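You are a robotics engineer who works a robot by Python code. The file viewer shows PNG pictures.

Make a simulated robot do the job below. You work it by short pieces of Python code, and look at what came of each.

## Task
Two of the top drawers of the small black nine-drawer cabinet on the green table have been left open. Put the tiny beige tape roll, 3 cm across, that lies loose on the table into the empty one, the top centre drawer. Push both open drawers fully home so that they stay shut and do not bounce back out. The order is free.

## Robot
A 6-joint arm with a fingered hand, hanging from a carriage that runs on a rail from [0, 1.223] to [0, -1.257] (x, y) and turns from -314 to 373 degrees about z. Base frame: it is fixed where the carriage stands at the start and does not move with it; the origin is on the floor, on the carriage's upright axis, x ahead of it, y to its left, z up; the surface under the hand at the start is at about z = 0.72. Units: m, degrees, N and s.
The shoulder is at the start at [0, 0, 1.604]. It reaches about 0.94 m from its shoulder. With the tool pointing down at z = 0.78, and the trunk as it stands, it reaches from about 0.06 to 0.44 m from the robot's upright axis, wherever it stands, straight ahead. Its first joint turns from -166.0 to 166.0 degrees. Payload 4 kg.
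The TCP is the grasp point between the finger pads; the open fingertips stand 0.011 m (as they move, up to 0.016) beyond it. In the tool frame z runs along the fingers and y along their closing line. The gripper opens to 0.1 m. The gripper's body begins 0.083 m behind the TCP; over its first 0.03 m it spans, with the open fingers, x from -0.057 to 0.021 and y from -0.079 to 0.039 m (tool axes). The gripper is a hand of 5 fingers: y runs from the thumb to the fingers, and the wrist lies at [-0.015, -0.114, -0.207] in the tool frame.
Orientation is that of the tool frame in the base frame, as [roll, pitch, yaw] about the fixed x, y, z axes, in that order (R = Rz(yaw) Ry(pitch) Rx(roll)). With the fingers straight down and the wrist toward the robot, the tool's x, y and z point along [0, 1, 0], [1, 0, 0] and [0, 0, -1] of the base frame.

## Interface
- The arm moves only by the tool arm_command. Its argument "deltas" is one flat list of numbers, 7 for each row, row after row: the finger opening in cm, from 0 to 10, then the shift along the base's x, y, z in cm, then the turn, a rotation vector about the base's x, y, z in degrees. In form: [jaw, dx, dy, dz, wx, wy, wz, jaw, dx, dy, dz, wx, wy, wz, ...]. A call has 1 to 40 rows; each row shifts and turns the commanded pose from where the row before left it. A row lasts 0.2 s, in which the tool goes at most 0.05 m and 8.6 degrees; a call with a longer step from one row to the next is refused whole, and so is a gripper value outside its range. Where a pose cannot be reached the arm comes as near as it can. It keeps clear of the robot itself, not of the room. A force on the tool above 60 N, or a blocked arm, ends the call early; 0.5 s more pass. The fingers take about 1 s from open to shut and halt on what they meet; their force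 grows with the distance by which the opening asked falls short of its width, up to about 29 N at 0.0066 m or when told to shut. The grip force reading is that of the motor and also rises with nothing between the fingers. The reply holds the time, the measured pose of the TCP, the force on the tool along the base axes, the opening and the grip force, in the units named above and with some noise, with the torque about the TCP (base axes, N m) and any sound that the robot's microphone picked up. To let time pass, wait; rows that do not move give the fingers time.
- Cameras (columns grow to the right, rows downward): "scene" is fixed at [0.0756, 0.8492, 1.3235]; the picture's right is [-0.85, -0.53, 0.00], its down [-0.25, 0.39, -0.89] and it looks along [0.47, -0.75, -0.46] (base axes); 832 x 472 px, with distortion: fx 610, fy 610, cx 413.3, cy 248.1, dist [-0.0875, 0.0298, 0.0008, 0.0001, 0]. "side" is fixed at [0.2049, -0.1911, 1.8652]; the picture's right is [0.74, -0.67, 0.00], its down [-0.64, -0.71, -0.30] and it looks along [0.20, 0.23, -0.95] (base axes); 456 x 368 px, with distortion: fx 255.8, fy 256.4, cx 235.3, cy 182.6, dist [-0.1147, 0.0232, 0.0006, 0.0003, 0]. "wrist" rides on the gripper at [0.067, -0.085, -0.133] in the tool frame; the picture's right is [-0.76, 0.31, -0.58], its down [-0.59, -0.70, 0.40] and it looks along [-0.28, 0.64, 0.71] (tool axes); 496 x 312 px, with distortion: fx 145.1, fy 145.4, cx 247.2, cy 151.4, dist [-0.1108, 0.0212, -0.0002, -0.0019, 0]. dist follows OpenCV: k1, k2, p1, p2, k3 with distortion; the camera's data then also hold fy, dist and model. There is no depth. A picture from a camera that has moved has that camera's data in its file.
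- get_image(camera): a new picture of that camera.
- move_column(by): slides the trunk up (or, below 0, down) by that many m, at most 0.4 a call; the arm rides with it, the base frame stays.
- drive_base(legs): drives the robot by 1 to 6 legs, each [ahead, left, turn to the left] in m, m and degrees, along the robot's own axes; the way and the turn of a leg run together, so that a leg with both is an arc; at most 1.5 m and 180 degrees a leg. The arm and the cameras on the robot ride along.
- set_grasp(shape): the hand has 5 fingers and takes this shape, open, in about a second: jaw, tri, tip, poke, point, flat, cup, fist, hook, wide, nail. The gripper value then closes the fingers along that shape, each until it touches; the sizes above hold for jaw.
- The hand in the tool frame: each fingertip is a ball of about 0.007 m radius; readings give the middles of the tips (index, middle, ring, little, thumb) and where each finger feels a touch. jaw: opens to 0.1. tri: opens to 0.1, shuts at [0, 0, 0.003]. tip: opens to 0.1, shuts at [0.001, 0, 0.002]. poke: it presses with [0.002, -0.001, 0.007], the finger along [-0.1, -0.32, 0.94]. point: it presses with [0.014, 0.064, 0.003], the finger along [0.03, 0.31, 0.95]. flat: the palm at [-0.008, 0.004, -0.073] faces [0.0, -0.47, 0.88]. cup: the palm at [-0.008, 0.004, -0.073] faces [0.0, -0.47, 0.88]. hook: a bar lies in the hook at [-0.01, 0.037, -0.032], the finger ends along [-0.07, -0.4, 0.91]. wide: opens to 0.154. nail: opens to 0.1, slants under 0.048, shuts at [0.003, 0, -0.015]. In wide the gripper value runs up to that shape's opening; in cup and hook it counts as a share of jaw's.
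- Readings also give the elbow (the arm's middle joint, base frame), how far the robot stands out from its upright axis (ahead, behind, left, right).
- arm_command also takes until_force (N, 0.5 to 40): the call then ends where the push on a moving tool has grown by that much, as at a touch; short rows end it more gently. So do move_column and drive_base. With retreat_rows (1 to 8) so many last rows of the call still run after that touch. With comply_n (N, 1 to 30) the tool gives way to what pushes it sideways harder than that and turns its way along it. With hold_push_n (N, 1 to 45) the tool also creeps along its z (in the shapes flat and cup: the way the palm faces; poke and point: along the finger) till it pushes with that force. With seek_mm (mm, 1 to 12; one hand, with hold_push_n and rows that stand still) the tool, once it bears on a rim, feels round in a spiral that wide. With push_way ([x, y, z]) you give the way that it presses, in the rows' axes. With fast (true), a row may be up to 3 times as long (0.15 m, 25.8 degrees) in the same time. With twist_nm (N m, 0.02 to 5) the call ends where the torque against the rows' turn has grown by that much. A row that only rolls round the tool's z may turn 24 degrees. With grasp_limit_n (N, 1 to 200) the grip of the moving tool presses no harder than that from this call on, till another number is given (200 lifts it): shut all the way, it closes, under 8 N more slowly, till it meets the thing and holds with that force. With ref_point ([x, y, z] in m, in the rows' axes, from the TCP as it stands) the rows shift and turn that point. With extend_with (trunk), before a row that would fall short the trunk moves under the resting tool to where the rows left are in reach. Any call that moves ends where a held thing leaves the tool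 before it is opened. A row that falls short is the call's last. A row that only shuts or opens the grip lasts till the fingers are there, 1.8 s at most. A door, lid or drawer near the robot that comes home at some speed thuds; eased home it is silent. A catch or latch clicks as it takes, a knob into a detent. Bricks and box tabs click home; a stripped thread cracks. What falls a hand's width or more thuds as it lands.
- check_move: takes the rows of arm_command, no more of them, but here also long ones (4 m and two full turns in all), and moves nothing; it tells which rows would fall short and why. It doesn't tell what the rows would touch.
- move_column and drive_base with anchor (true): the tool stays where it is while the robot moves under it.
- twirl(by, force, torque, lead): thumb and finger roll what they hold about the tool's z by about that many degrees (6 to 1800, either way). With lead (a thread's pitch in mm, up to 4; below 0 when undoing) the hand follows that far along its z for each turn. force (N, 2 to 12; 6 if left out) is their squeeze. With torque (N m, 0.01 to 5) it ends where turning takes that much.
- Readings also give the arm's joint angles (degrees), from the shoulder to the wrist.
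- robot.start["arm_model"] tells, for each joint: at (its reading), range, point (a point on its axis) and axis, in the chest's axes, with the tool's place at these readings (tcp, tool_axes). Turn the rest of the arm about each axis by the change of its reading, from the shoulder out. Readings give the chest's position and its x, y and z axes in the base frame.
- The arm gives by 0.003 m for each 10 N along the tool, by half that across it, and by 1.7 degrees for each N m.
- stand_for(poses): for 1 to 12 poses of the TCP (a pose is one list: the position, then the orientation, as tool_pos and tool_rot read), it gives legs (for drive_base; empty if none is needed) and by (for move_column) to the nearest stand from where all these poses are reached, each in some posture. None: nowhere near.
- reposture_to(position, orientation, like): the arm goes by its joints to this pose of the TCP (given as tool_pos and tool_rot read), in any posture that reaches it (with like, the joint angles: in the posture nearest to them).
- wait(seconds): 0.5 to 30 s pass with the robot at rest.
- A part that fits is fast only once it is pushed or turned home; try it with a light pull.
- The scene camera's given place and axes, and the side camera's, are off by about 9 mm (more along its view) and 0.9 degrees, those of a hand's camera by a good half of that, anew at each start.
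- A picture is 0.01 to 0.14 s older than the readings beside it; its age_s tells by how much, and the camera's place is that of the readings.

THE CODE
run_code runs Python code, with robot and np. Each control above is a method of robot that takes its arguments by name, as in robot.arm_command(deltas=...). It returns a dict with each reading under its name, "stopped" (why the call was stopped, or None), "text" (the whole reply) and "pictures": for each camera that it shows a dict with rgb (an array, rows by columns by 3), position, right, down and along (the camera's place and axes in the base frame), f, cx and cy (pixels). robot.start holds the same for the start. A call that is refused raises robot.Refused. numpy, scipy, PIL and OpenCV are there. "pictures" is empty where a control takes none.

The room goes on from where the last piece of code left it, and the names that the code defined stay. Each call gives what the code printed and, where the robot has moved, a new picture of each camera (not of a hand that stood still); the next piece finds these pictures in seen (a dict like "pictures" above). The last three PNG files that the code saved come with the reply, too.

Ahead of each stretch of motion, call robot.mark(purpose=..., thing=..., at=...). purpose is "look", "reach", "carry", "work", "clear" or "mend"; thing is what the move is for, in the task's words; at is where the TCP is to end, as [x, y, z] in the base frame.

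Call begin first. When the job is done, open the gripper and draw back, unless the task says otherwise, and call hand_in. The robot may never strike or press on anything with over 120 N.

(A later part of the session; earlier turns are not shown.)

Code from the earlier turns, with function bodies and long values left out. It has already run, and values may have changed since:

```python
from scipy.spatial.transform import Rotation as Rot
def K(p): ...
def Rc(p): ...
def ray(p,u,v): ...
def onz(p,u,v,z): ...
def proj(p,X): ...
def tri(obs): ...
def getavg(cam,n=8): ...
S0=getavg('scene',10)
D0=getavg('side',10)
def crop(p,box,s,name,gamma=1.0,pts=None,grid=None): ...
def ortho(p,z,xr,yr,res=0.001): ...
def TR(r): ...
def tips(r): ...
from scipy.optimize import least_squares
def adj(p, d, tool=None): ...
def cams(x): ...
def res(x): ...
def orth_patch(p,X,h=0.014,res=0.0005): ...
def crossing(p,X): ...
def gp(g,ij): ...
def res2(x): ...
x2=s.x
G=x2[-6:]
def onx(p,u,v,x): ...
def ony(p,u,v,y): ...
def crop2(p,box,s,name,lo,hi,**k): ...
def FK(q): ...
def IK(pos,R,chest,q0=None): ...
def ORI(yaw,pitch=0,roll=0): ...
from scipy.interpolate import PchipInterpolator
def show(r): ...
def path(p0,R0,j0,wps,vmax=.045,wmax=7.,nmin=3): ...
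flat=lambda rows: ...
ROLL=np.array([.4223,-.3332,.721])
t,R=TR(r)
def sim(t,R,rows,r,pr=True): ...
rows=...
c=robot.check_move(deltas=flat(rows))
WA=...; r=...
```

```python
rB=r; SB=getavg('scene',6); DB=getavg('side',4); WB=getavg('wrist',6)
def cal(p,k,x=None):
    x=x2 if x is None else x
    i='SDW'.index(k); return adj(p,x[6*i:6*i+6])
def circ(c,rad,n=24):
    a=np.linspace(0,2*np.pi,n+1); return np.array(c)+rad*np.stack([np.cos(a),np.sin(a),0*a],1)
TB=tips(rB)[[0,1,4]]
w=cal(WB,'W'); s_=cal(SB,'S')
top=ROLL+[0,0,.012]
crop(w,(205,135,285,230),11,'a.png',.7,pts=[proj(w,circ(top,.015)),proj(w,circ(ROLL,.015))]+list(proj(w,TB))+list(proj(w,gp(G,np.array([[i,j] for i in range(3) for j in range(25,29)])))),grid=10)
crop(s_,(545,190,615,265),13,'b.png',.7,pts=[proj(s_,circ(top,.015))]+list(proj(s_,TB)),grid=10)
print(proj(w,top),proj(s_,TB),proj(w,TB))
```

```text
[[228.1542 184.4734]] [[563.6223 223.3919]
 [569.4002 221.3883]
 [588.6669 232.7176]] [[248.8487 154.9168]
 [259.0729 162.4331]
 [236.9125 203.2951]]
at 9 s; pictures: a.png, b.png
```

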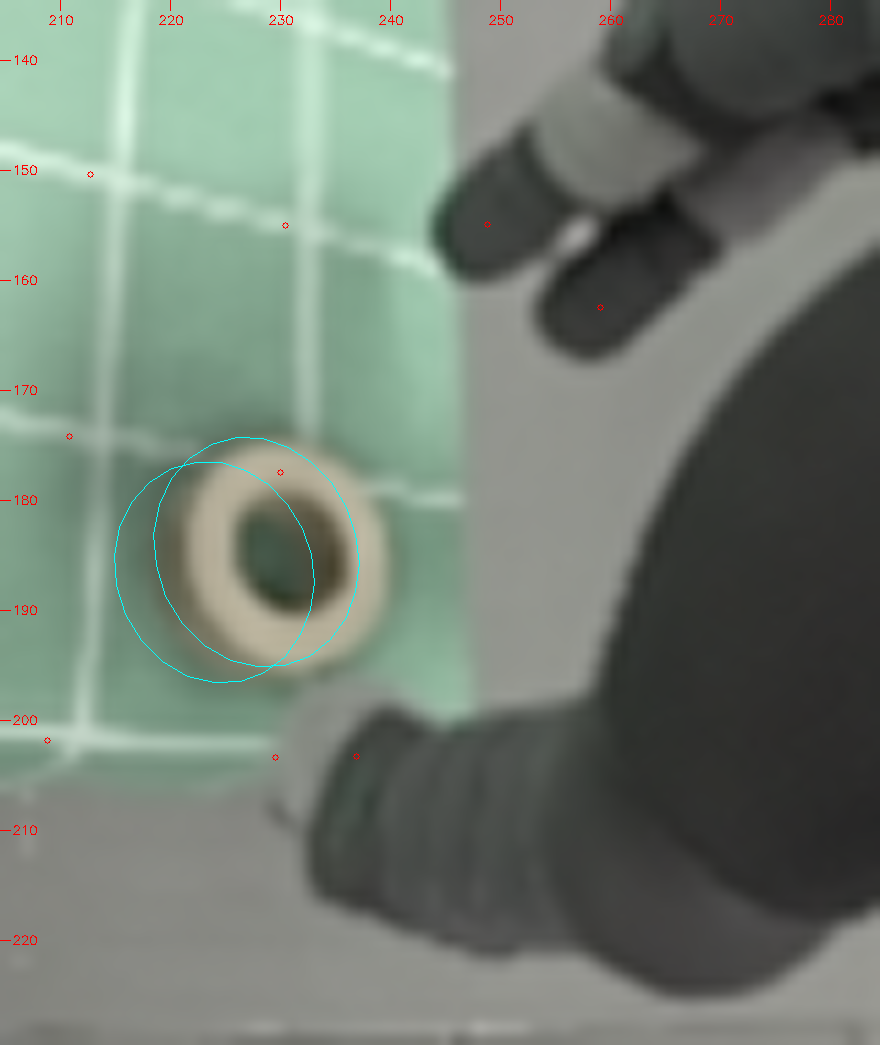

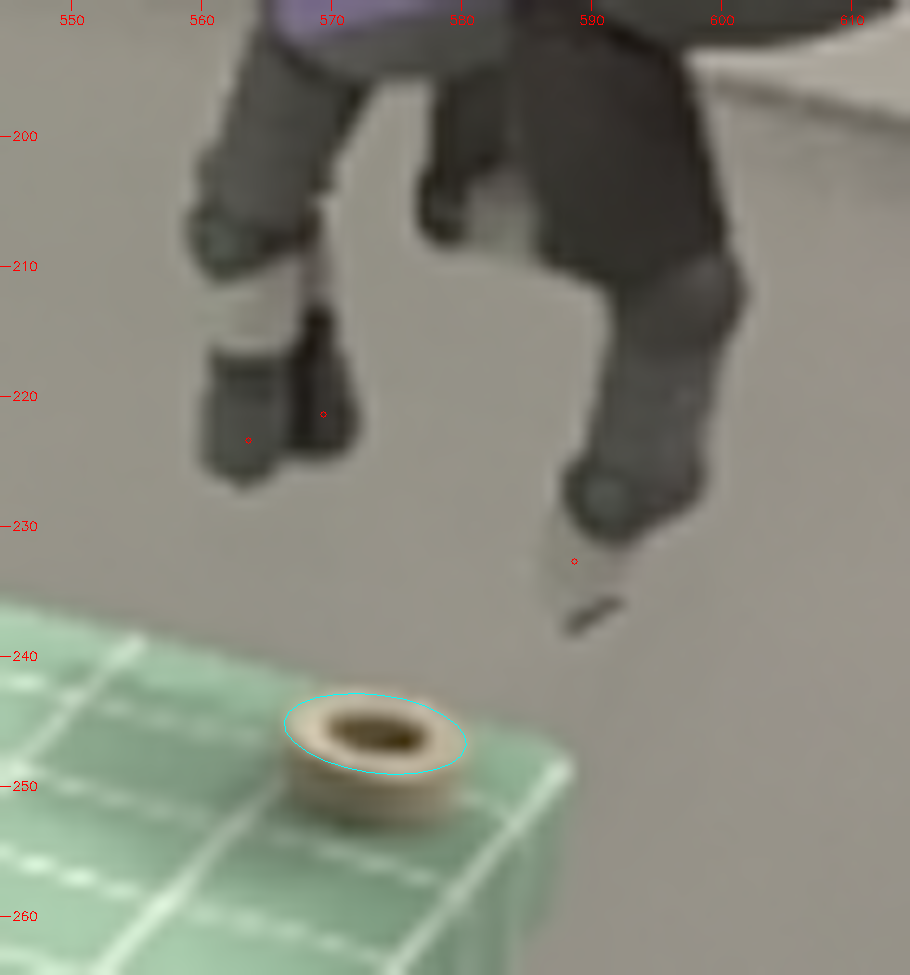

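```python
def detect(p,G,tol=.008,ir=range(0,10),jr=range(-4,29)):
    L=[]
    for i in ir:
        for j in jr:
            X=gp(G,np.array([[i,j]]))[0]
            v=X-p['position']
            if v@np.array(p['along'])/np.linalg.norm(v)<.5 or np.linalg.norm(v)>.75: continue
            o=crossing(p,X)
            if o is not None and np.abs(o[1][:2]-X[:2]).max()<tol: L.append((i,j,*o[0]))
    return np.array(L)
views={'WA':(WA,detect(cal(WA,'W'),G)),'WB':(WB,detect(cal(WB,'W'),G))}
print({k:len(v[1]) for k,v in views.items()})
anch2=[('S',S0,TB[0],563.2,223.0),('S',S0,TB[1],568.7,221.4),('S',S0,TB[2],589.2,234.3),
       ('W',WB,TB[0],249,155),('W',WB,TB[1],258.3,162.2),('W',WB,TB[2],236.3,202.8)]
fobs=[(4,'W',WB,230.8,185)]
def res3(x):
    n=len(x2); r=list(res2(x[:n])); g=x[n-6:n]; ex=x[n:].reshape(-1,6); r+=list((ex/np.array([.0005]*3+[.002]*3)).ravel())
    cv={}
    for e,(k,(p,L)) in zip(ex,views.items()):
        c=adj(cal(p,'W',x),e); cv[id(p)]=c
        r+=list(((proj(c,gp(g,L))-L[:,2:])/.5).ravel())
    for k,p,X,u,v in anch2: r+=list((proj(cal(p,k,x),X)[0]-[u,v])/.7)
    for i,k,p,u,v in fobs: r+=list((proj(cv.get(id(p),cal(p,k,x)),x[18+3*i:21+3*i])[0]-[u,v])/.4)
    return np.array(r)
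s=least_squares(res3,np.r_[x2,np.zeros(12)],loss='soft_l1'); x3=s.x
n=len(x2)
print(x3[:18].reshape(3,6)); print(x3[18:n-6].reshape(-1,3)); print(x3[n-6:n]); print(x3[n:]); print(np.round(s.fun[:66],1), np.round(s.fun[-14:],1), np.std(s.fun[66:]))
J=s.jac; cov=np.linalg.inv(J.T@J); print(np.sqrt(np.diag(cov))[18:n])
```

```text
{'WA': 80, 'WB': 66}
[[-0.0076 -0.0019  0.0013 -0.0098  0.0025  0.0061]
 [-0.0023 -0.0015 -0.006  -0.004  -0.0008  0.0002]
 [ 0.0006  0.0039 -0.0017 -0.0011  0.0029  0.0032]]
[[ 0.6932  0.3829  0.8171]
 [ 0.7708  0.3838  0.8165]
 [ 0.6923  0.3845  0.7199]
 [ 0.6053  0.4965  0.7189]
 [ 0.4228 -0.3394  0.7302]]
[ 0.3997  0.5483  0.7177  0.0394  0.032  -0.0002]
[ 0.     -0.0001 -0.0001 -0.0017  0.0006 -0.0004 -0.      0.      0.     -0.     -0.0001 -0.0007]
[-1.3 -0.3  0.1 -0.9  0.2  0.6 -0.4 -0.3 -0.7 -0.4 -0.1  0.   0.2  1.3 -0.3 -0.2  0.5  0.5 -0.3 -0.  -0.5  0.9  0.4  0.1  0.2  0.4 -0.1 -1.7  1.2
  0.1 -0.4 -0.1 -0.5  0.4  0.4  1.1 -0.3 -0.1 -0.4  0.4  0.1  0.7  0.6  0.2 -0.2  0.3  0.4  0.1  0.1  0.1  0.4  0.6  0.1 -2.1 -0.4 -0.8 -0.5 -0.2
 -0.7  0.3 -1.3  0.1 -0.9  0.5  0.4 -1.5] [ 0.3  0.6  0.7  0.1 -1.1 -2.3 -0.7 -0.3  0.6  0.1  0.5 -0.  -0.  -0.3] 0.3419083750136596
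[0.0027 0.002  0.0024 0.0028 0.002  0.0023 0.003  0.0022 0.0029 0.0025 0.0017 0.0027 0.0011 0.0018 0.0023 0.0011 0.0009 0.001  0.0001 0.     0.0012]
at 9 s; pictures: none, as the robot has not moved
```

```python
G=x3[n-6:n]
t,R=TR(r)
tgt=np.array([.4232,-.3385,.7345])
robot.mark(purpose='reach',thing='tiny beige tape roll',at=[.4232,-.3385,.730])
d=(tgt-t)*100
rows=[[5,d[0]*a,d[1]*a,d[2]*b,0,0,0] for a,b in zip([.3,.4,.3,0,0],[.15,.27,.27,.2,.11])]
rows+=[[5,0,0,-.12,0,0,0]]*8+[[5,0,0,.1,0,0,0]]
r=robot.arm_command(deltas=flat(rows),until_force=2.5,retreat_rows=1); show(r)
rC=r; WC=getavg('wrist',4); SC=getavg('scene',4)
crop(WC,(205,135,285,230),11,'a.png',.7,grid=10); crop(SC,(545,200,615,275),13,'b.png',.7,grid=10)
```

```text
t: 12.5
tool_pos: [0.4236, -0.3386, 0.7324]
tool_rot: [-180.0, 0.0, 65.1]
contact_force: [-0.4, -0.6, -0.2]
wrist_torque: [0.01, -0.01, -0.01]
finger_gap: 0.0502
grasp_force: 0.1
shape: tri
fingertips: [[0.0079, 0.0317, 0.0046], [-0.01, 0.032, 0.0042], [-0.0231, -0.0173, -0.0407], [-0.0325, -0.0157, -0.0483], [-0.0005, -0.033, 0.0029]]
joint angles: [47.8, 12.4, 0.0, 75.1, -21.6, -50.6, -1.6]
elbow: [0.0797, -0.0849, 0.9928]
joints allow a turn about the tool's z of: [90.0, -50.0]
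a touch in row 9; it went on from row 14
trunk travel left (down, up): [-0.299, 0.301]
robot x, y, heading: [-0.0034, -0.0009, -0.2]
stands out: [0.481, 0.1, 0.1, 0.405]
chest position: [-0.0002, 0.0001, 1.3472]
chest axes: [[1.0, 0.0, 0.0], [0.0, 1.0, 0.0], [0.0, 0.0, 1.0]]
at 13 s; pictures: scene, wrist, side, a.png, b.png
```

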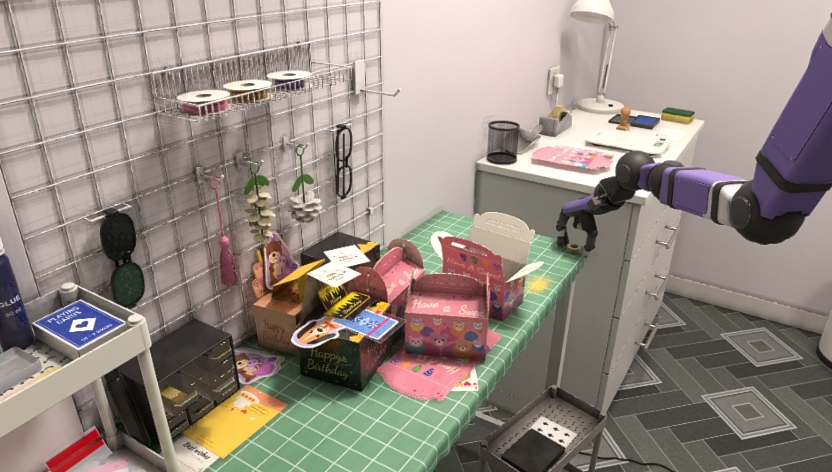

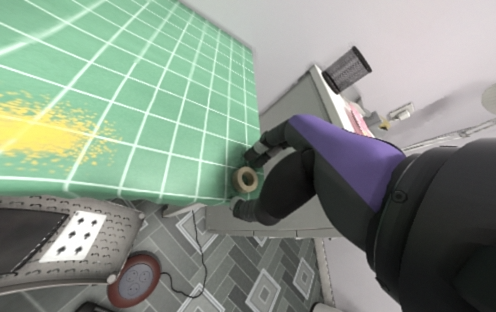

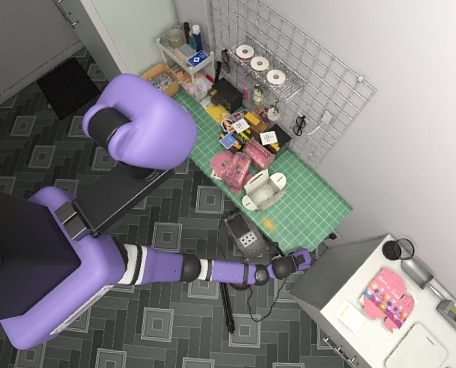

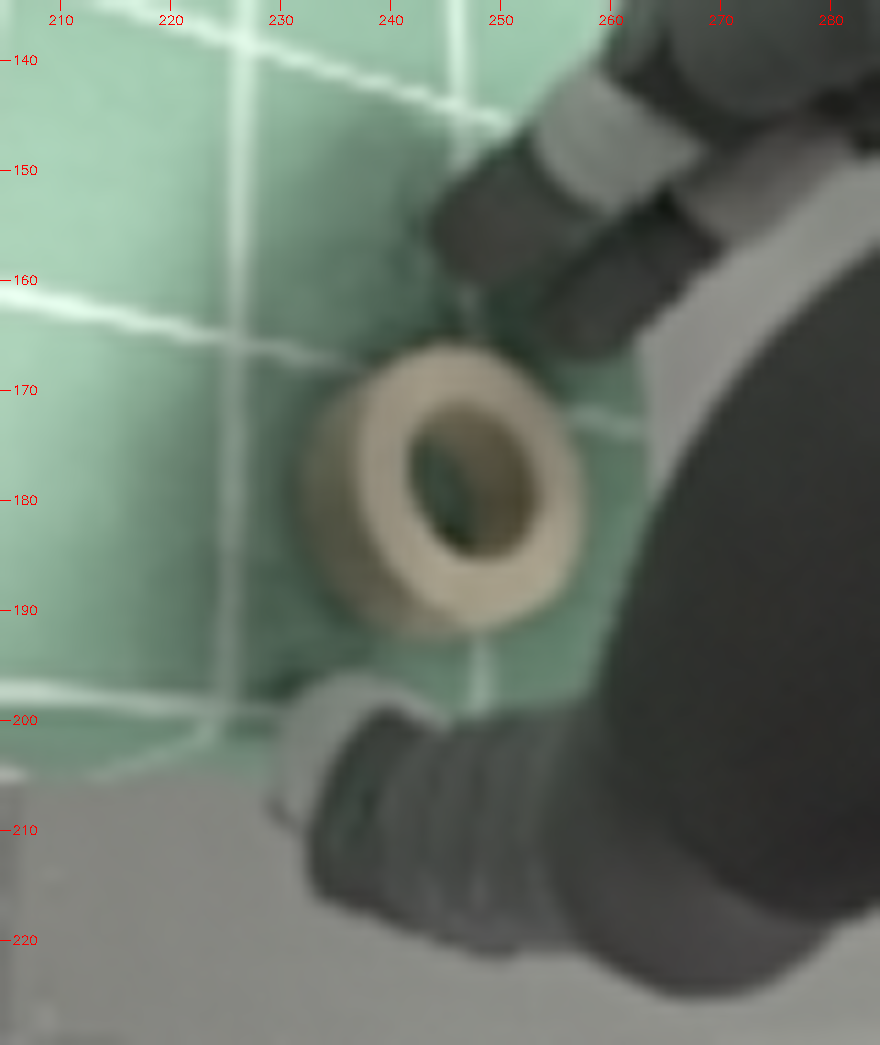

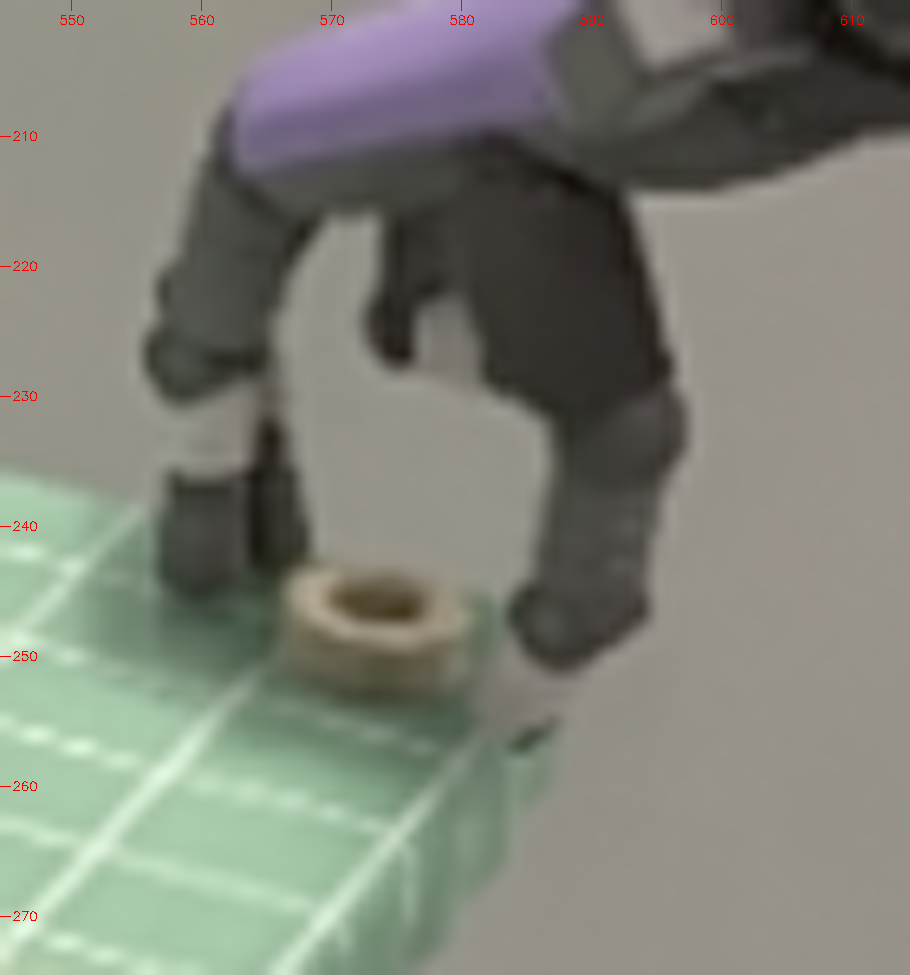

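```python
r=robot.arm_command(deltas=[0,0,0,0,0,0,0],grasp_limit_n=7); show(r)
rD=r; WD=getavg('wrist',4); SD=getavg('scene',4)
crop(WD,(205,135,285,230),11,'a.png',.7,grid=10); crop(SD,(545,200,615,275),13,'b.png',.7,grid=10)
```

```text
t: 14.2
tool_pos: [0.4236, -0.3386, 0.7324]
tool_rot: [-180.0, 0.0, 65.1]
contact_force: [0.3, -0.7, -0.5]
mean force: [-0.29, 0.22, 0.13]
wrist_torque: [-0.03, 0.03, 0.01]
finger_gap: 0.0223
grasp_force: 7.1
shape: tri
fingertips: [[0.0089, 0.016, 0.0035], [-0.0092, 0.0157, 0.0041], [-0.0238, -0.0187, -0.0429], [-0.0334, -0.0173, -0.0512], [0.0, -0.0216, 0.0033]]
touch: [[0.0069, 0.0112, 0.0042], [-0.008, 0.0114, 0.0043], -, -, [0.0009, -0.0176, 0.0029]]
joint angles: [47.8, 12.4, 0.0, 75.0, -21.6, -50.7, -1.6]
elbow: [0.0797, -0.0849, 0.9928]
joints allow a turn about the tool's z of: [90.0, -50.0]
trunk travel left (down, up): [-0.299, 0.301]
robot x, y, heading: [-0.0034, -0.0009, -0.2]
stands out: [0.472, 0.1, 0.1, 0.405]
chest position: [-0.0002, 0.0001, 1.3473]
chest axes: [[1.0, 0.0, 0.0], [0.0, 1.0, 0.0], [0.0, 0.0, 1.0]]
at 14 s; pictures: scene, wrist, side, a.png, b.png
```

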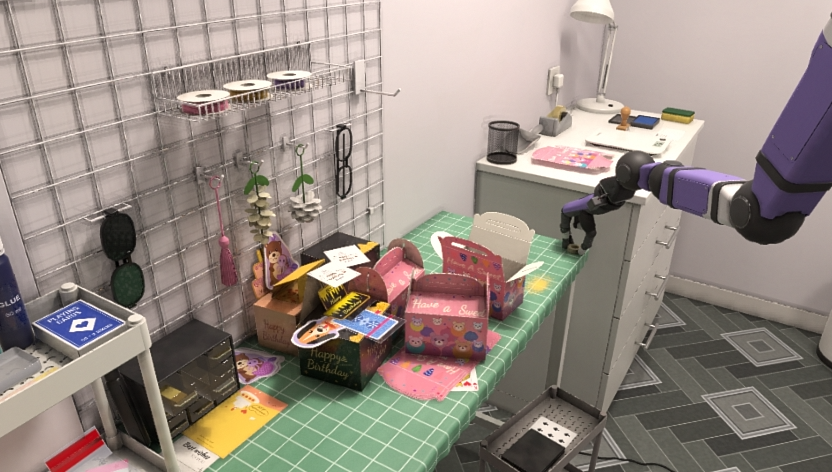

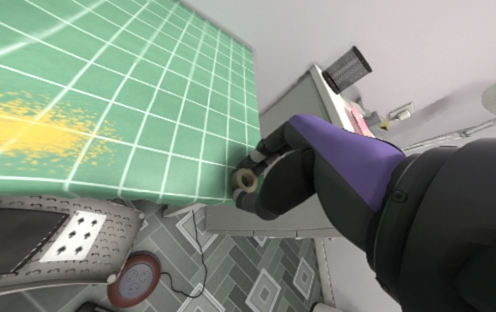

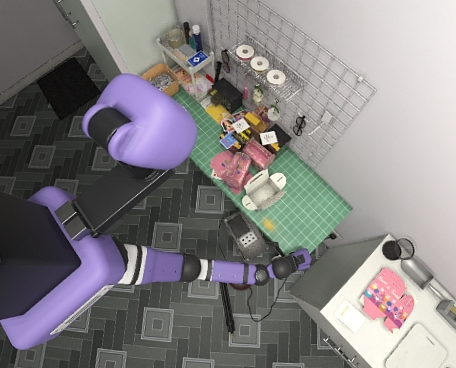

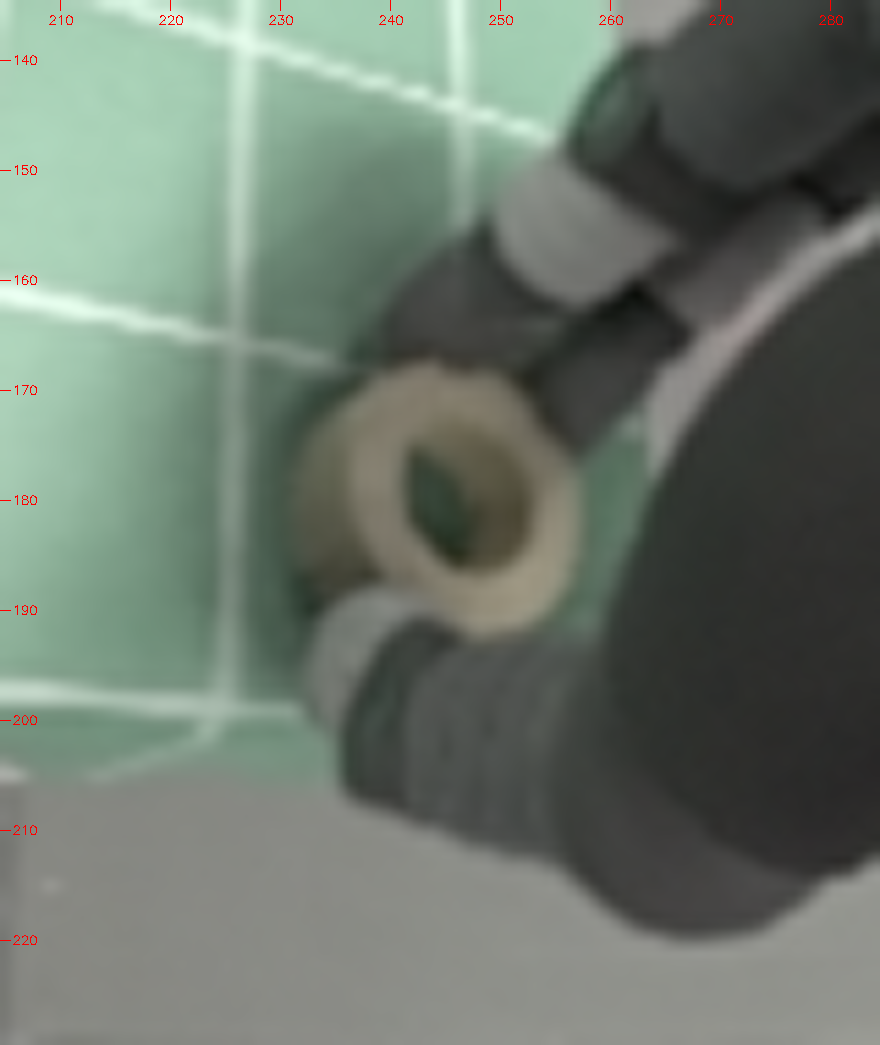

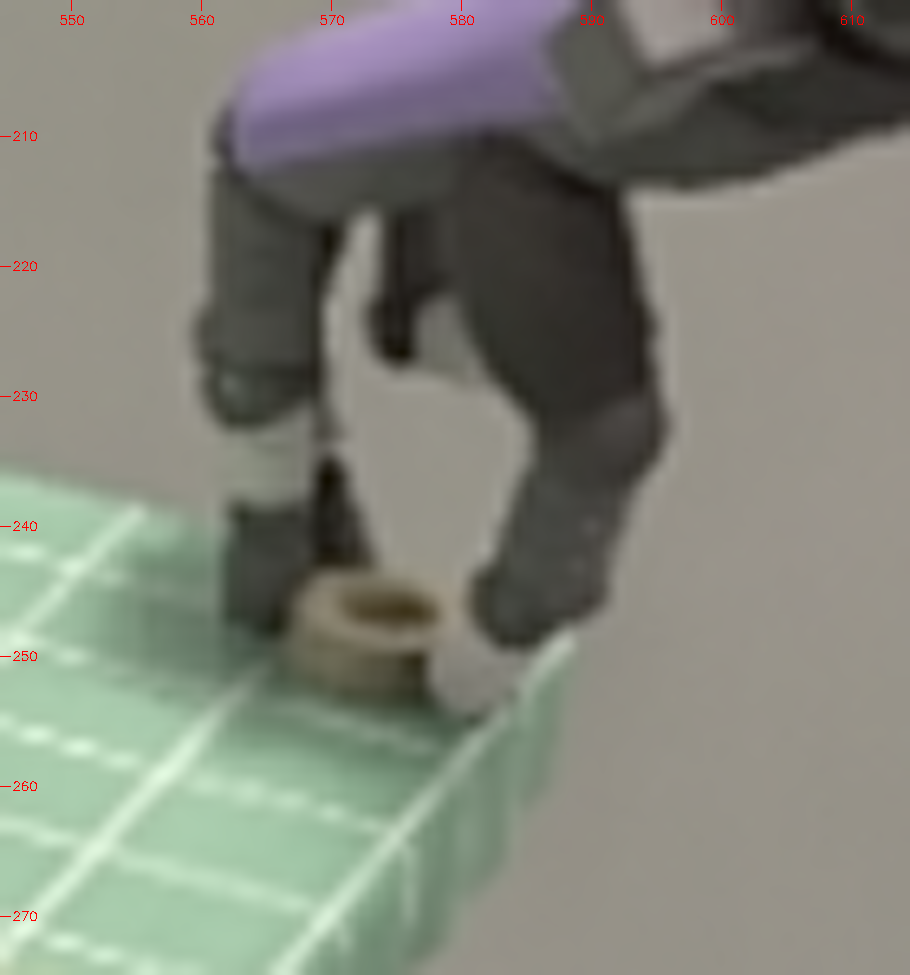

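```python
t,R=TR(r)
rows=path(t,R,0,[(t+[0,0.003,.06],ORI(-25),0),(np.array([.45,-.285,.90]),ORI(-22),0),(np.array([.51,-.15,.945]),ORI(-10),0),(np.array([.56,.02,.945]),ORI(8),0),(np.array([.585,.17,.915]),ORI(22),0)],vmax=.04)
c=robot.check_move(deltas=flat(rows)); print(len(rows),c['text']); sim(t,R,rows,r)
S,D=cal(S0,'S',x3),cal(D0,'D',x3)
crop(S0,(230,190,560,410),3,'a.png',.8,grid=20)
for nm,a,b in [('yellow flap',(324,261),(254,119.5)),('white card',(352,246),(268,132)),('pink box tab',(400,240),(268,162))]:
    print(nm,tri([(S,*a),(D,*b)]))
```

```text
20 would fall short: row 8, 9 (row 8: joint 4 at its end (1 is at the shoulder); short by 0.02 m and 2.0 degrees; another posture of the arm reaches the last pose; with extend_with the robot looks for a place from which the rows are in reach)
fingertips at the last pose, as now bent (base frame): [[0.597, 0.184, 0.911], [0.603, 0.167, 0.911], [0.577, 0.142, 0.958], [0.582, 0.133, 0.966], [0.565, 0.162, 0.912]]
[ 0.424 -0.339  0.741] [ 48.  12.   0.  77. -22. -52.  -1.] 0.0 elbow [ 0.08 -0.09  0.99] wrist [ 0.24 -0.27  0.95]
[ 0.424 -0.337  0.767] [ 48.  12.   0.  82. -25. -56.   3.] 0.0 elbow [ 0.07 -0.08  0.99] wrist [ 0.24 -0.27  0.97]
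[ 0.424 -0.334  0.804] [ 49.  12.   0.  88. -31. -62.   9.] 0.0 elbow [ 0.07 -0.09  0.99] wrist [ 0.24 -0.28  1.  ]
[ 0.43  -0.323  0.842] [ 49.  13.   0.  94. -41. -67.  18.] 0.0 elbow [ 0.08 -0.09  0.99] wrist [ 0.24 -0.28  1.03]
[ 0.44  -0.305  0.877] [ 48.  16.   0.  98. -55. -72.  33.] 0.0 elbow [ 0.09 -0.1   1.  ] wrist [ 0.25 -0.28  1.07]
[ 0.451 -0.284  0.901] [ 47.  19.   0. 100. -69. -74.  47.] 0.0 elbow [ 0.11 -0.11  1.01] wrist [ 0.27 -0.29  1.09]
[ 0.463 -0.257  0.917] [ 44.  22.   0. 100. -81. -76.  61.] 0.0 elbow [ 0.12 -0.12  1.02] wrist [ 0.29 -0.28  1.12]
[ 0.479 -0.224  0.931] [ 40.  23.   0. 102. -84. -77.  65.] 0.63 elbow [ 0.14 -0.11  1.02] wrist [ 0.31 -0.26  1.13]
[ 0.495 -0.188  0.941] [ 35.  23.   0. 102. -84. -77.  67.] 1.17 elbow [ 0.15 -0.1   1.02] wrist [ 0.33 -0.23  1.13]
[ 0.509 -0.152  0.945] [ 31.  23.   0. 102. -84. -78.  68.] 1.29 elbow [ 0.16 -0.09  1.02] wrist [ 0.35 -0.21  1.14]
[ 0.521 -0.117  0.945] [ 27.  24.   0. 102. -84. -78.  68.] 1.13 elbow [ 0.16 -0.08  1.02] wrist [ 0.37 -0.18  1.14]
[ 0.533 -0.081  0.945] [ 22.  25.   0. 101. -84. -78.  68.] 0.93 elbow [ 0.17 -0.07  1.03] wrist [ 0.38 -0.16  1.14]
[ 0.544 -0.045  0.945] [ 18.  26.   0.  99. -84. -78.  68.] 0.66 elbow [ 0.18 -0.06  1.03] wrist [ 0.4  -0.13  1.14]
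[ 0.554 -0.008  0.945] [ 14.  27.   0.  98. -84. -78.  68.] 0.33 elbow [ 0.2  -0.05  1.03] wrist [ 0.42 -0.11  1.14]
[0.562 0.028 0.945] [ 10.  28.   0.  96. -83. -78.  67.] 0.0 elbow [ 0.2  -0.04  1.04] wrist [ 0.43 -0.08  1.15]
[0.569 0.064 0.941] [  6.  27.   0.  95. -73. -78.  57.] 0.0 elbow [ 0.2  -0.02  1.04] wrist [ 0.43 -0.05  1.14]
[0.575 0.101 0.934] [  1.  26.   0.  93. -59. -78.  45.] 0.0 elbow [ 0.2  -0.01  1.03] wrist [ 0.43 -0.01  1.12]
[0.581 0.137 0.925] [ -4.  25.   0.  91. -45. -77.  32.] 0.0 elbow [0.19 0.01 1.03] wrist [0.43 0.03 1.11]
[0.584 0.162 0.917] [ -7.  25.   0.  89. -37. -76.  25.] 0.0 elbow [0.19 0.02 1.03] wrist [0.43 0.05 1.1 ]
[0.585 0.17  0.915] [ -8.  26.   0.  88. -35. -75.  23.] 0.0 elbow [0.19 0.03 1.03] wrist [0.43 0.06 1.1 ]
yellow flap (array([0.672 , 0.2076, 0.872 ]), [array([-6.1, -3.7]), array([-0.9,  2.4])])
white card (array([0.6798, 0.1245, 0.8612]), [array([-5.4, -3.2]), array([-1. ,  2.3])])
pink box tab (array([0.6119, 0.0374, 0.8414]), [array([7.6, 3.7]), array([ 1.4, -3.1])])
at 14 s; pictures: scene, wrist, side, a.png
```

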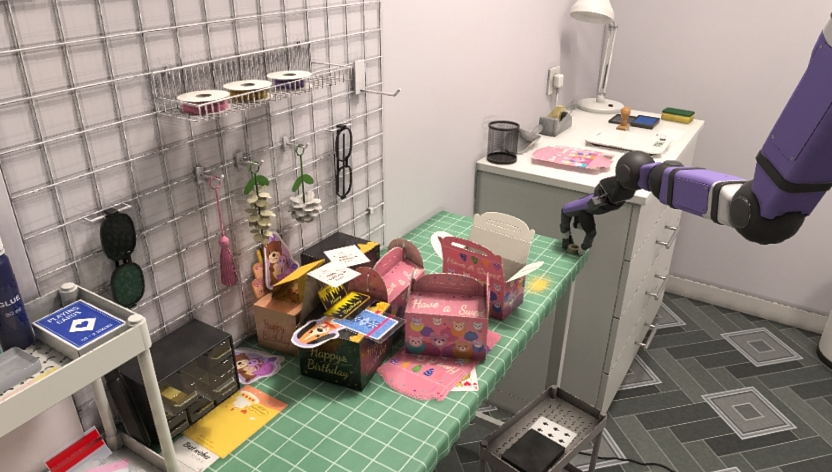

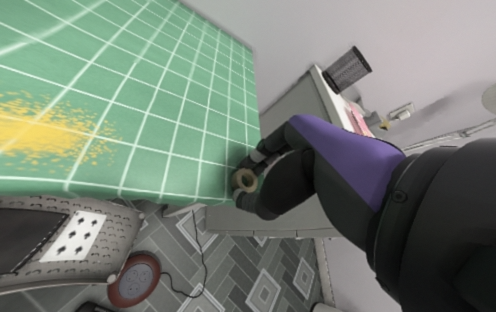

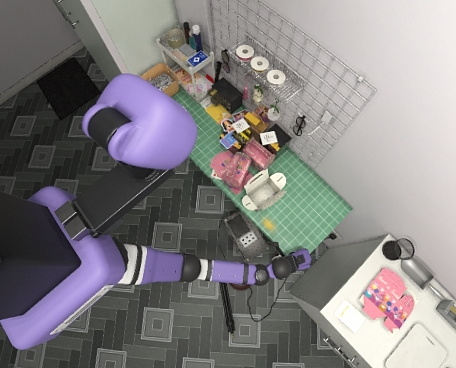

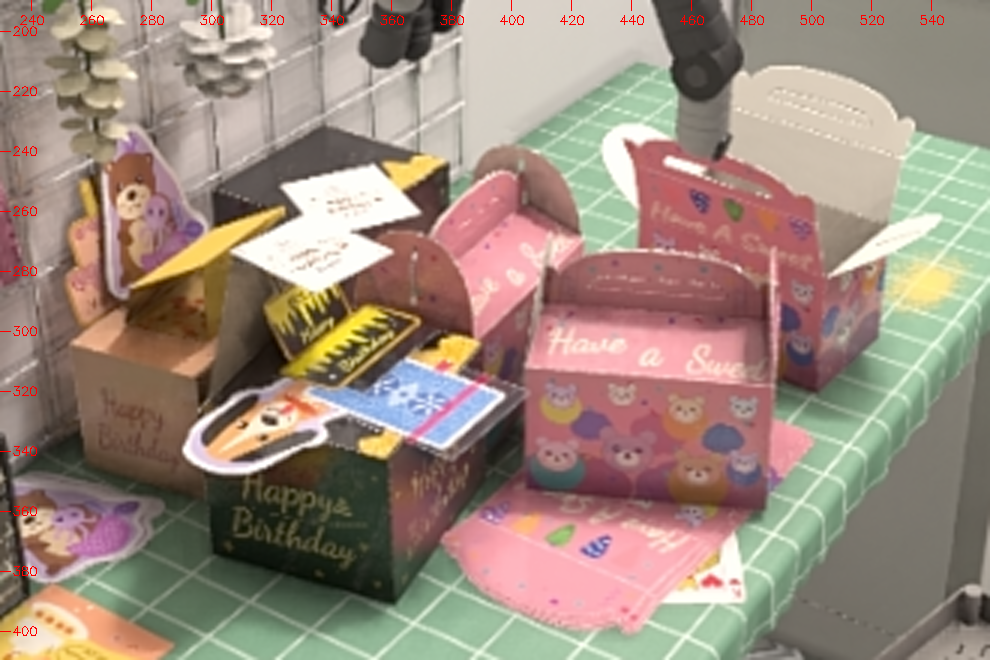

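```python
rows=path(t,R,0,[(t+[0,0.003,.06],ORI(-27,2),0),(np.array([.45,-.285,.895]),ORI(-28,13),0),(np.array([.51,-.15,.945]),ORI(-16,17),0),(np.array([.56,.02,.945]),ORI(3,14),0),(np.array([.585,.17,.925]),ORI(19,8),0)],vmax=.04)
c=robot.check_move(deltas=flat(rows)); print(len(rows),c['text']); sim(t,R,rows,r)
for cy in (.22,.25,.28):
  for pos,Rr in [([.663,.4535,.85],ORI(22,0)),([.663,.4535,.825],ORI(22,0)),([.55,.44,.78],ORI(10,30)),([.64,.49,.78],ORI(10,30))]:
    print(cy,pos,np.round(IK(np.array(pos),Rr,np.array([0,cy,1.347]),[0,30,0,60,0,-40,0])[0]))
```

```text
20 every row is in reach
fingertips at the last pose, as now bent (base frame): [[0.598, 0.184, 0.924], [0.604, 0.167, 0.924], [0.57, 0.141, 0.965], [0.573, 0.131, 0.974], [0.565, 0.163, 0.919]]
[ 0.424 -0.339  0.741] [ 48.  12.   0.  77. -22. -52.  -1.] 0.0 elbow [ 0.08 -0.08  0.99] wrist [ 0.24 -0.27  0.95]
[ 0.424 -0.338  0.767] [ 48.  11.   0.  82. -23. -55.   2.] 0.0 elbow [ 0.07 -0.08  0.99] wrist [ 0.24 -0.27  0.97]
[ 0.424 -0.334  0.803] [ 48.  10.   0.  90. -26. -59.   7.] 0.0 elbow [ 0.07 -0.07  0.99] wrist [ 0.24 -0.26  0.99]
[ 0.43  -0.322  0.84 ] [ 47.   8.   0.  98. -28. -61.  10.] 0.0 elbow [ 0.06 -0.06  0.98] wrist [ 0.23 -0.25  1.01]
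[ 0.44  -0.303  0.874] [ 44.   6.   0. 105. -25. -61.  11.] 0.0 elbow [ 0.05 -0.05  0.98] wrist [ 0.23 -0.22  1.03]
[ 0.452 -0.282  0.898] [ 40.   4.   0. 109. -20. -62.  10.] 0.0 elbow [ 0.05 -0.04  0.98] wrist [ 0.24 -0.2   1.04]
[ 0.465 -0.255  0.915] [ 36.   3.   0. 112. -18. -63.  10.] 0.0 elbow [ 0.05 -0.04  0.98] wrist [ 0.24 -0.18  1.05]
[ 0.48  -0.222  0.93 ] [ 32.   3.   0. 115. -16. -65.  10.] 0.0 elbow [ 0.05 -0.03  0.98] wrist [ 0.25 -0.16  1.06]
[ 0.496 -0.187  0.941] [ 27.   3.   0. 116. -14. -65.   9.] 0.0 elbow [ 0.05 -0.03  0.98] wrist [ 0.26 -0.13  1.07]
[ 0.51  -0.151  0.945] [ 21.   4.   0. 116. -10. -66.   6.] 0.0 elbow [ 0.06 -0.02  0.98] wrist [ 0.28 -0.11  1.07]
[ 0.522 -0.117  0.945] [ 16.   4.   0. 116.  -7. -66.   4.] 0.0 elbow [ 0.06 -0.02  0.98] wrist [ 0.29 -0.08  1.07]
[ 0.533 -0.081  0.945] [ 12.   5.   0. 115.  -7. -67.   4.] 0.0 elbow [ 0.07 -0.01  0.98] wrist [ 0.3  -0.06  1.07]
[ 0.544 -0.045  0.945] [  9.   6.   0. 114.  -9. -67.   5.] 0.0 elbow [ 0.08 -0.01  0.98] wrist [ 0.31 -0.05  1.08]
[ 0.553 -0.009  0.945] [  6.   8.   0. 112. -11. -68.   7.] 0.0 elbow [ 0.09 -0.01  0.99] wrist [ 0.32 -0.03  1.08]
[0.562 0.027 0.945] [  2.  10.   0. 110. -13. -69.   8.] 0.0 elbow [ 0.1  -0.    0.99] wrist [ 0.34 -0.01  1.08]
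[0.569 0.064 0.943] [ -1.  12.   0. 107. -14. -69.   9.] 0.0 elbow [0.11 0.   0.99] wrist [0.35 0.01 1.08]
[0.575 0.1   0.938] [ -5.  14.   0. 104. -15. -70.   9.] 0.0 elbow [0.13 0.01 1.  ] wrist [0.36 0.03 1.08]
[0.581 0.137 0.931] [ -8.  17.   0. 100. -16. -70.  10.] 0.0 elbow [0.14 0.02 1.  ] wrist [0.38 0.05 1.08]
[0.584 0.162 0.927] [-10.  19.   0.  97. -17. -70.  10.] 0.0 elbow [0.15 0.03 1.01] wrist [0.39 0.07 1.08]
[0.585 0.17  0.925] [-11.  19.   0.  96. -17. -70.  10.] 0.0 elbow [0.16 0.03 1.01] wrist [0.39 0.07 1.08]
0.22 [0.663, 0.4535, 0.85] [-17.  39.   0.  54.  -6. -55.   0.]
0.22 [0.663, 0.4535, 0.825] [-17.  39.   0.  48.  -5. -51.  -0.]
0.22 [0.55, 0.44, 0.78] [-29.   6.   0.  77.  18. -16.   3.]
0.22 [0.64, 0.49, 0.78] [-29.  25.   0.  48.  18.  -8.   5.]
0.25 [0.663, 0.4535, 0.85] [-13.  37.   0.  57. -10. -57.   1.]
0.25 [0.663, 0.4535, 0.825] [-14.  37.   0.  52.  -8. -52.  -0.]
0.25 [0.55, 0.44, 0.78] [-24.   4.   0.  79.  14. -16.   2.]
0.25 [0.64, 0.49, 0.78] [-26.  22.   0.  54.  14.  -9.   4.]
0.28 [0.663, 0.4535, 0.85] [-10.  36.   0.  59. -14. -58.   2.]
0.28 [0.663, 0.4535, 0.825] [-10.  36.   0.  54. -12. -53.   0.]
0.28 [0.55, 0.44, 0.78] [-19.   2.   0.  81.   9. -16.   1.]
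0.28 [0.64, 0.49, 0.78] [-22.  20.   0.  58.  11. -11.   3.]
at 14 s; pictures: scene, wrist, side
```

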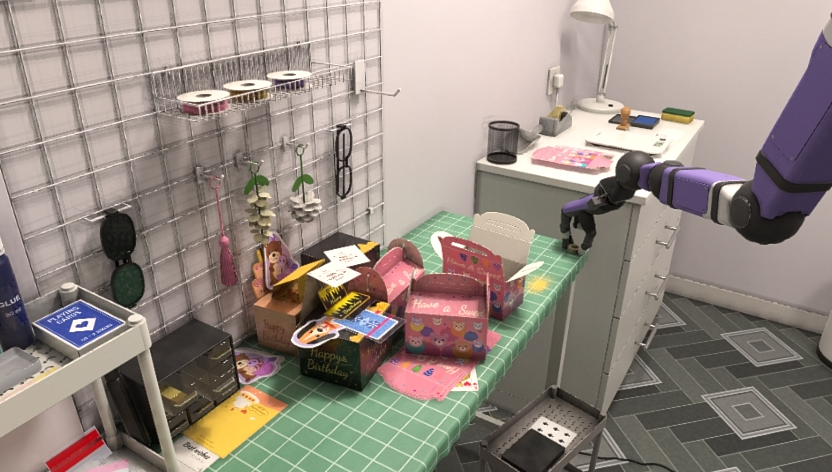

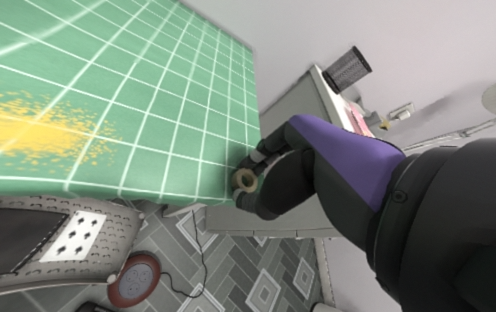

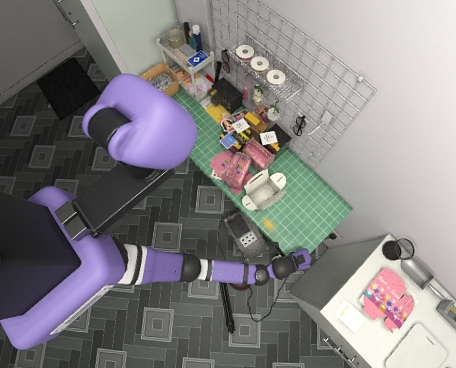

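```python
robot.mark(purpose='carry',thing='tiny beige tape roll',at=[.663,.4535,.826])
r=robot.arm_command(deltas=flat(rows)); show(r)
if r['stopped'] is None and r['finger_gap']>.018:
    r=robot.drive_base(legs=[[0,.25,0]]); show(r)
rE=r; WE=getavg('wrist',8); SE=getavg('scene',8)
crop(WE,(150,70,330,250),6,'a.png',.6,grid=10); crop(SE,(110,180,370,460),4,'b.png',.7,grid=20)
```

```text
t: 18.7
tool_pos: [0.5842, 0.1696, 0.9252]
tool_rot: [172.2, 0.0, 108.9]
contact_force: [0.0, 0.1, -0.3]
wrist_torque: [-0.01, 0.03, 0.01]
finger_gap: 0.0201
grasp_force: 7.0
shape: tri
fingertips: [[0.009, 0.0136, 0.0036], [-0.009, 0.0153, 0.0043], [-0.0226, -0.0187, -0.0549], [-0.0322, -0.0166, -0.0616], [-0.0002, -0.0226, 0.0027]]
touch: [[0.0078, 0.0101, 0.0037], [-0.0071, 0.0107, 0.004], -, -, [-0.0015, -0.0171, 0.0031]]
joint angles: [-10.8, 19.5, 0.0, 96.1, -17.0, -70.3, 10.4]
elbow: [0.157, 0.0271, 1.0087]
joints allow a turn about the tool's z of: [0.0, 0.0]
trunk travel left (down, up): [-0.299, 0.301]
robot x, y, heading: [-0.0034, -0.0009, -0.2]
stands out: [0.635, 0.094, 0.211, 0.094]
chest position: [-0.0003, 0.0001, 1.3473]
chest axes: [[1.0, 0.0, -0.0001], [0.0, 1.0, 0.0], [0.0001, 0.0, 1.0]]
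t: 20.8
tool_pos: [0.5857, 0.417, 0.9258]
tool_rot: [172.1, -0.1, 108.6]
contact_force: [-0.6, 0.4, 0.6]
wrist_torque: [0.01, 0.01, 0.01]
finger_gap: 0.0201
grasp_force: 7.2
shape: tri
fingertips: [[0.009, 0.0136, 0.0036], [-0.009, 0.0153, 0.0043], [-0.0226, -0.0187, -0.0549], [-0.0322, -0.0166, -0.0616], [-0.0002, -0.0226, 0.0027]]
touch: [[0.0067, 0.01, 0.0026], [-0.0068, 0.0107, 0.0045], -, -, [-0.001, -0.0168, 0.003]]
joint angles: [-10.7, 19.5, 0.0, 96.1, -17.1, -70.2, 10.5]
elbow: [0.1566, 0.2773, 1.0085]
trunk travel left (down, up): [-0.299, 0.301]
robot x, y, heading: [-0.0013, 0.2532, -0.1]
stands out: [0.635, 0.094, 0.211, 0.094]
chest position: [0.0007, 0.2505, 1.3474]
chest axes: [[1.0, -0.004, 0.0001], [0.004, 1.0, 0.0], [-0.0001, 0.0, 1.0]]
at 21 s; pictures: scene, wrist, side, a.png, b.png
```

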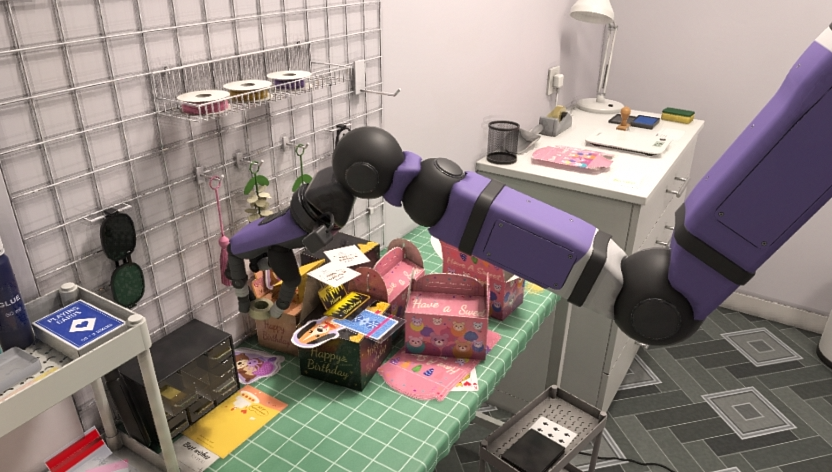

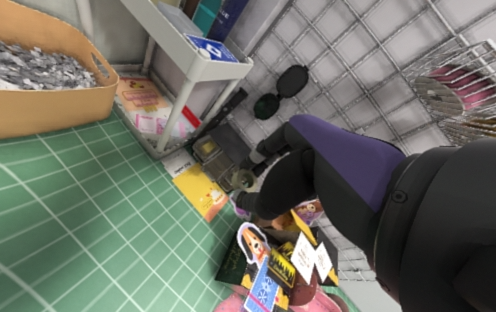

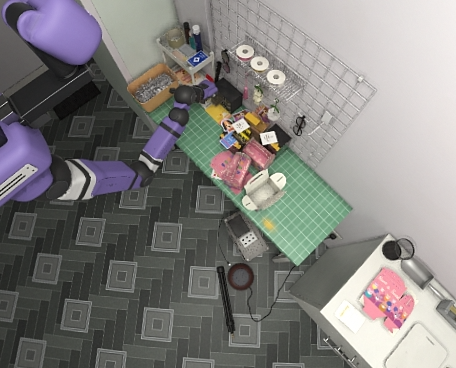

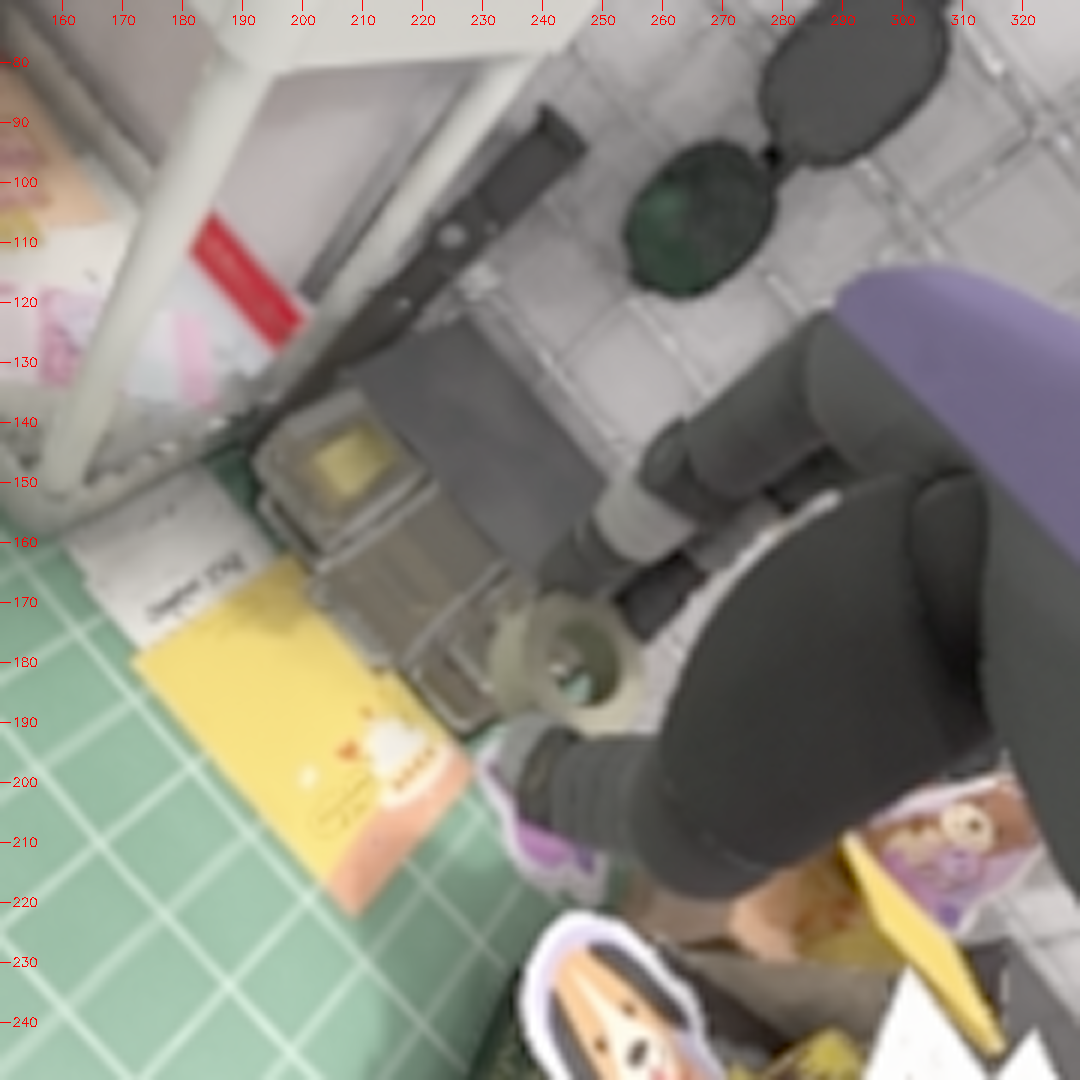

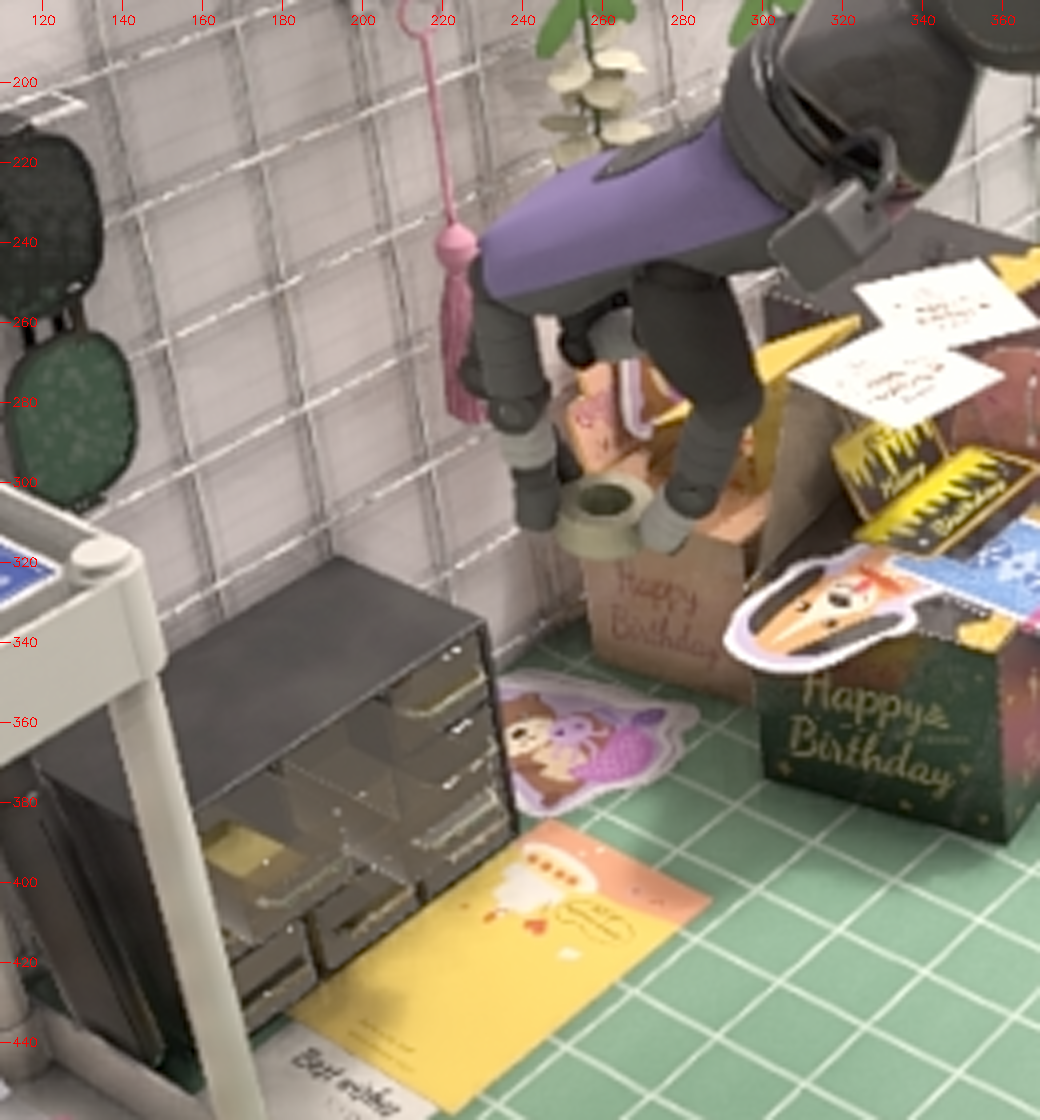

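```python
def planar(p,o,c=np.array([.6,.45,0])):
    # reading frame -> map frame: shift o[0:2], yaw o[2] about c
    Rz=Rot.from_euler('z',o[2]).as_matrix(); q=dict(p)
    q['position']=Rz@(np.array(p['position'])-c)+c+[o[0],o[1],0]
    for k in ('right','down','along'): q[k]=Rz@np.array(p[k])
    return q
def planarX(X,o,c=np.array([.6,.45,0])): return (np.array(X)-c)@Rot.from_euler('z',o[2]).as_matrix().T+c+[o[0],o[1],0]
views['WC']=(WC,detect(cal(WC,'W',x3),G))
LE=detect(cal(WE,'W',x3),G,tol=.01); print(len(LE),len(views['WC'][1]))
TE=tips(rE)[[0,1,4]]
s_=cal(SE,'S',x3); w=cal(WE,'W',x3)
crop(SE,(225,275,300,330),14,'a.png',.7,pts=list(proj(s_,TE)),grid=5); print(proj(s_,TE))
crop2(WE,(185,115,255,200),13,'b.png',10,140,grid=5,gamma=.8)
print(np.mean([onz(w,u,v,G[2])-gp(G,np.array([[i,j]]))[0] for i,j,u,v in LE],0))
```

```text
41 54
[[244.3082 306.0514]
 [249.8868 298.7536]
 [274.6427 308.9873]]
[ 0.0008 -0.0012  0.    ]
at 21 s; pictures: a.png, b.png
```

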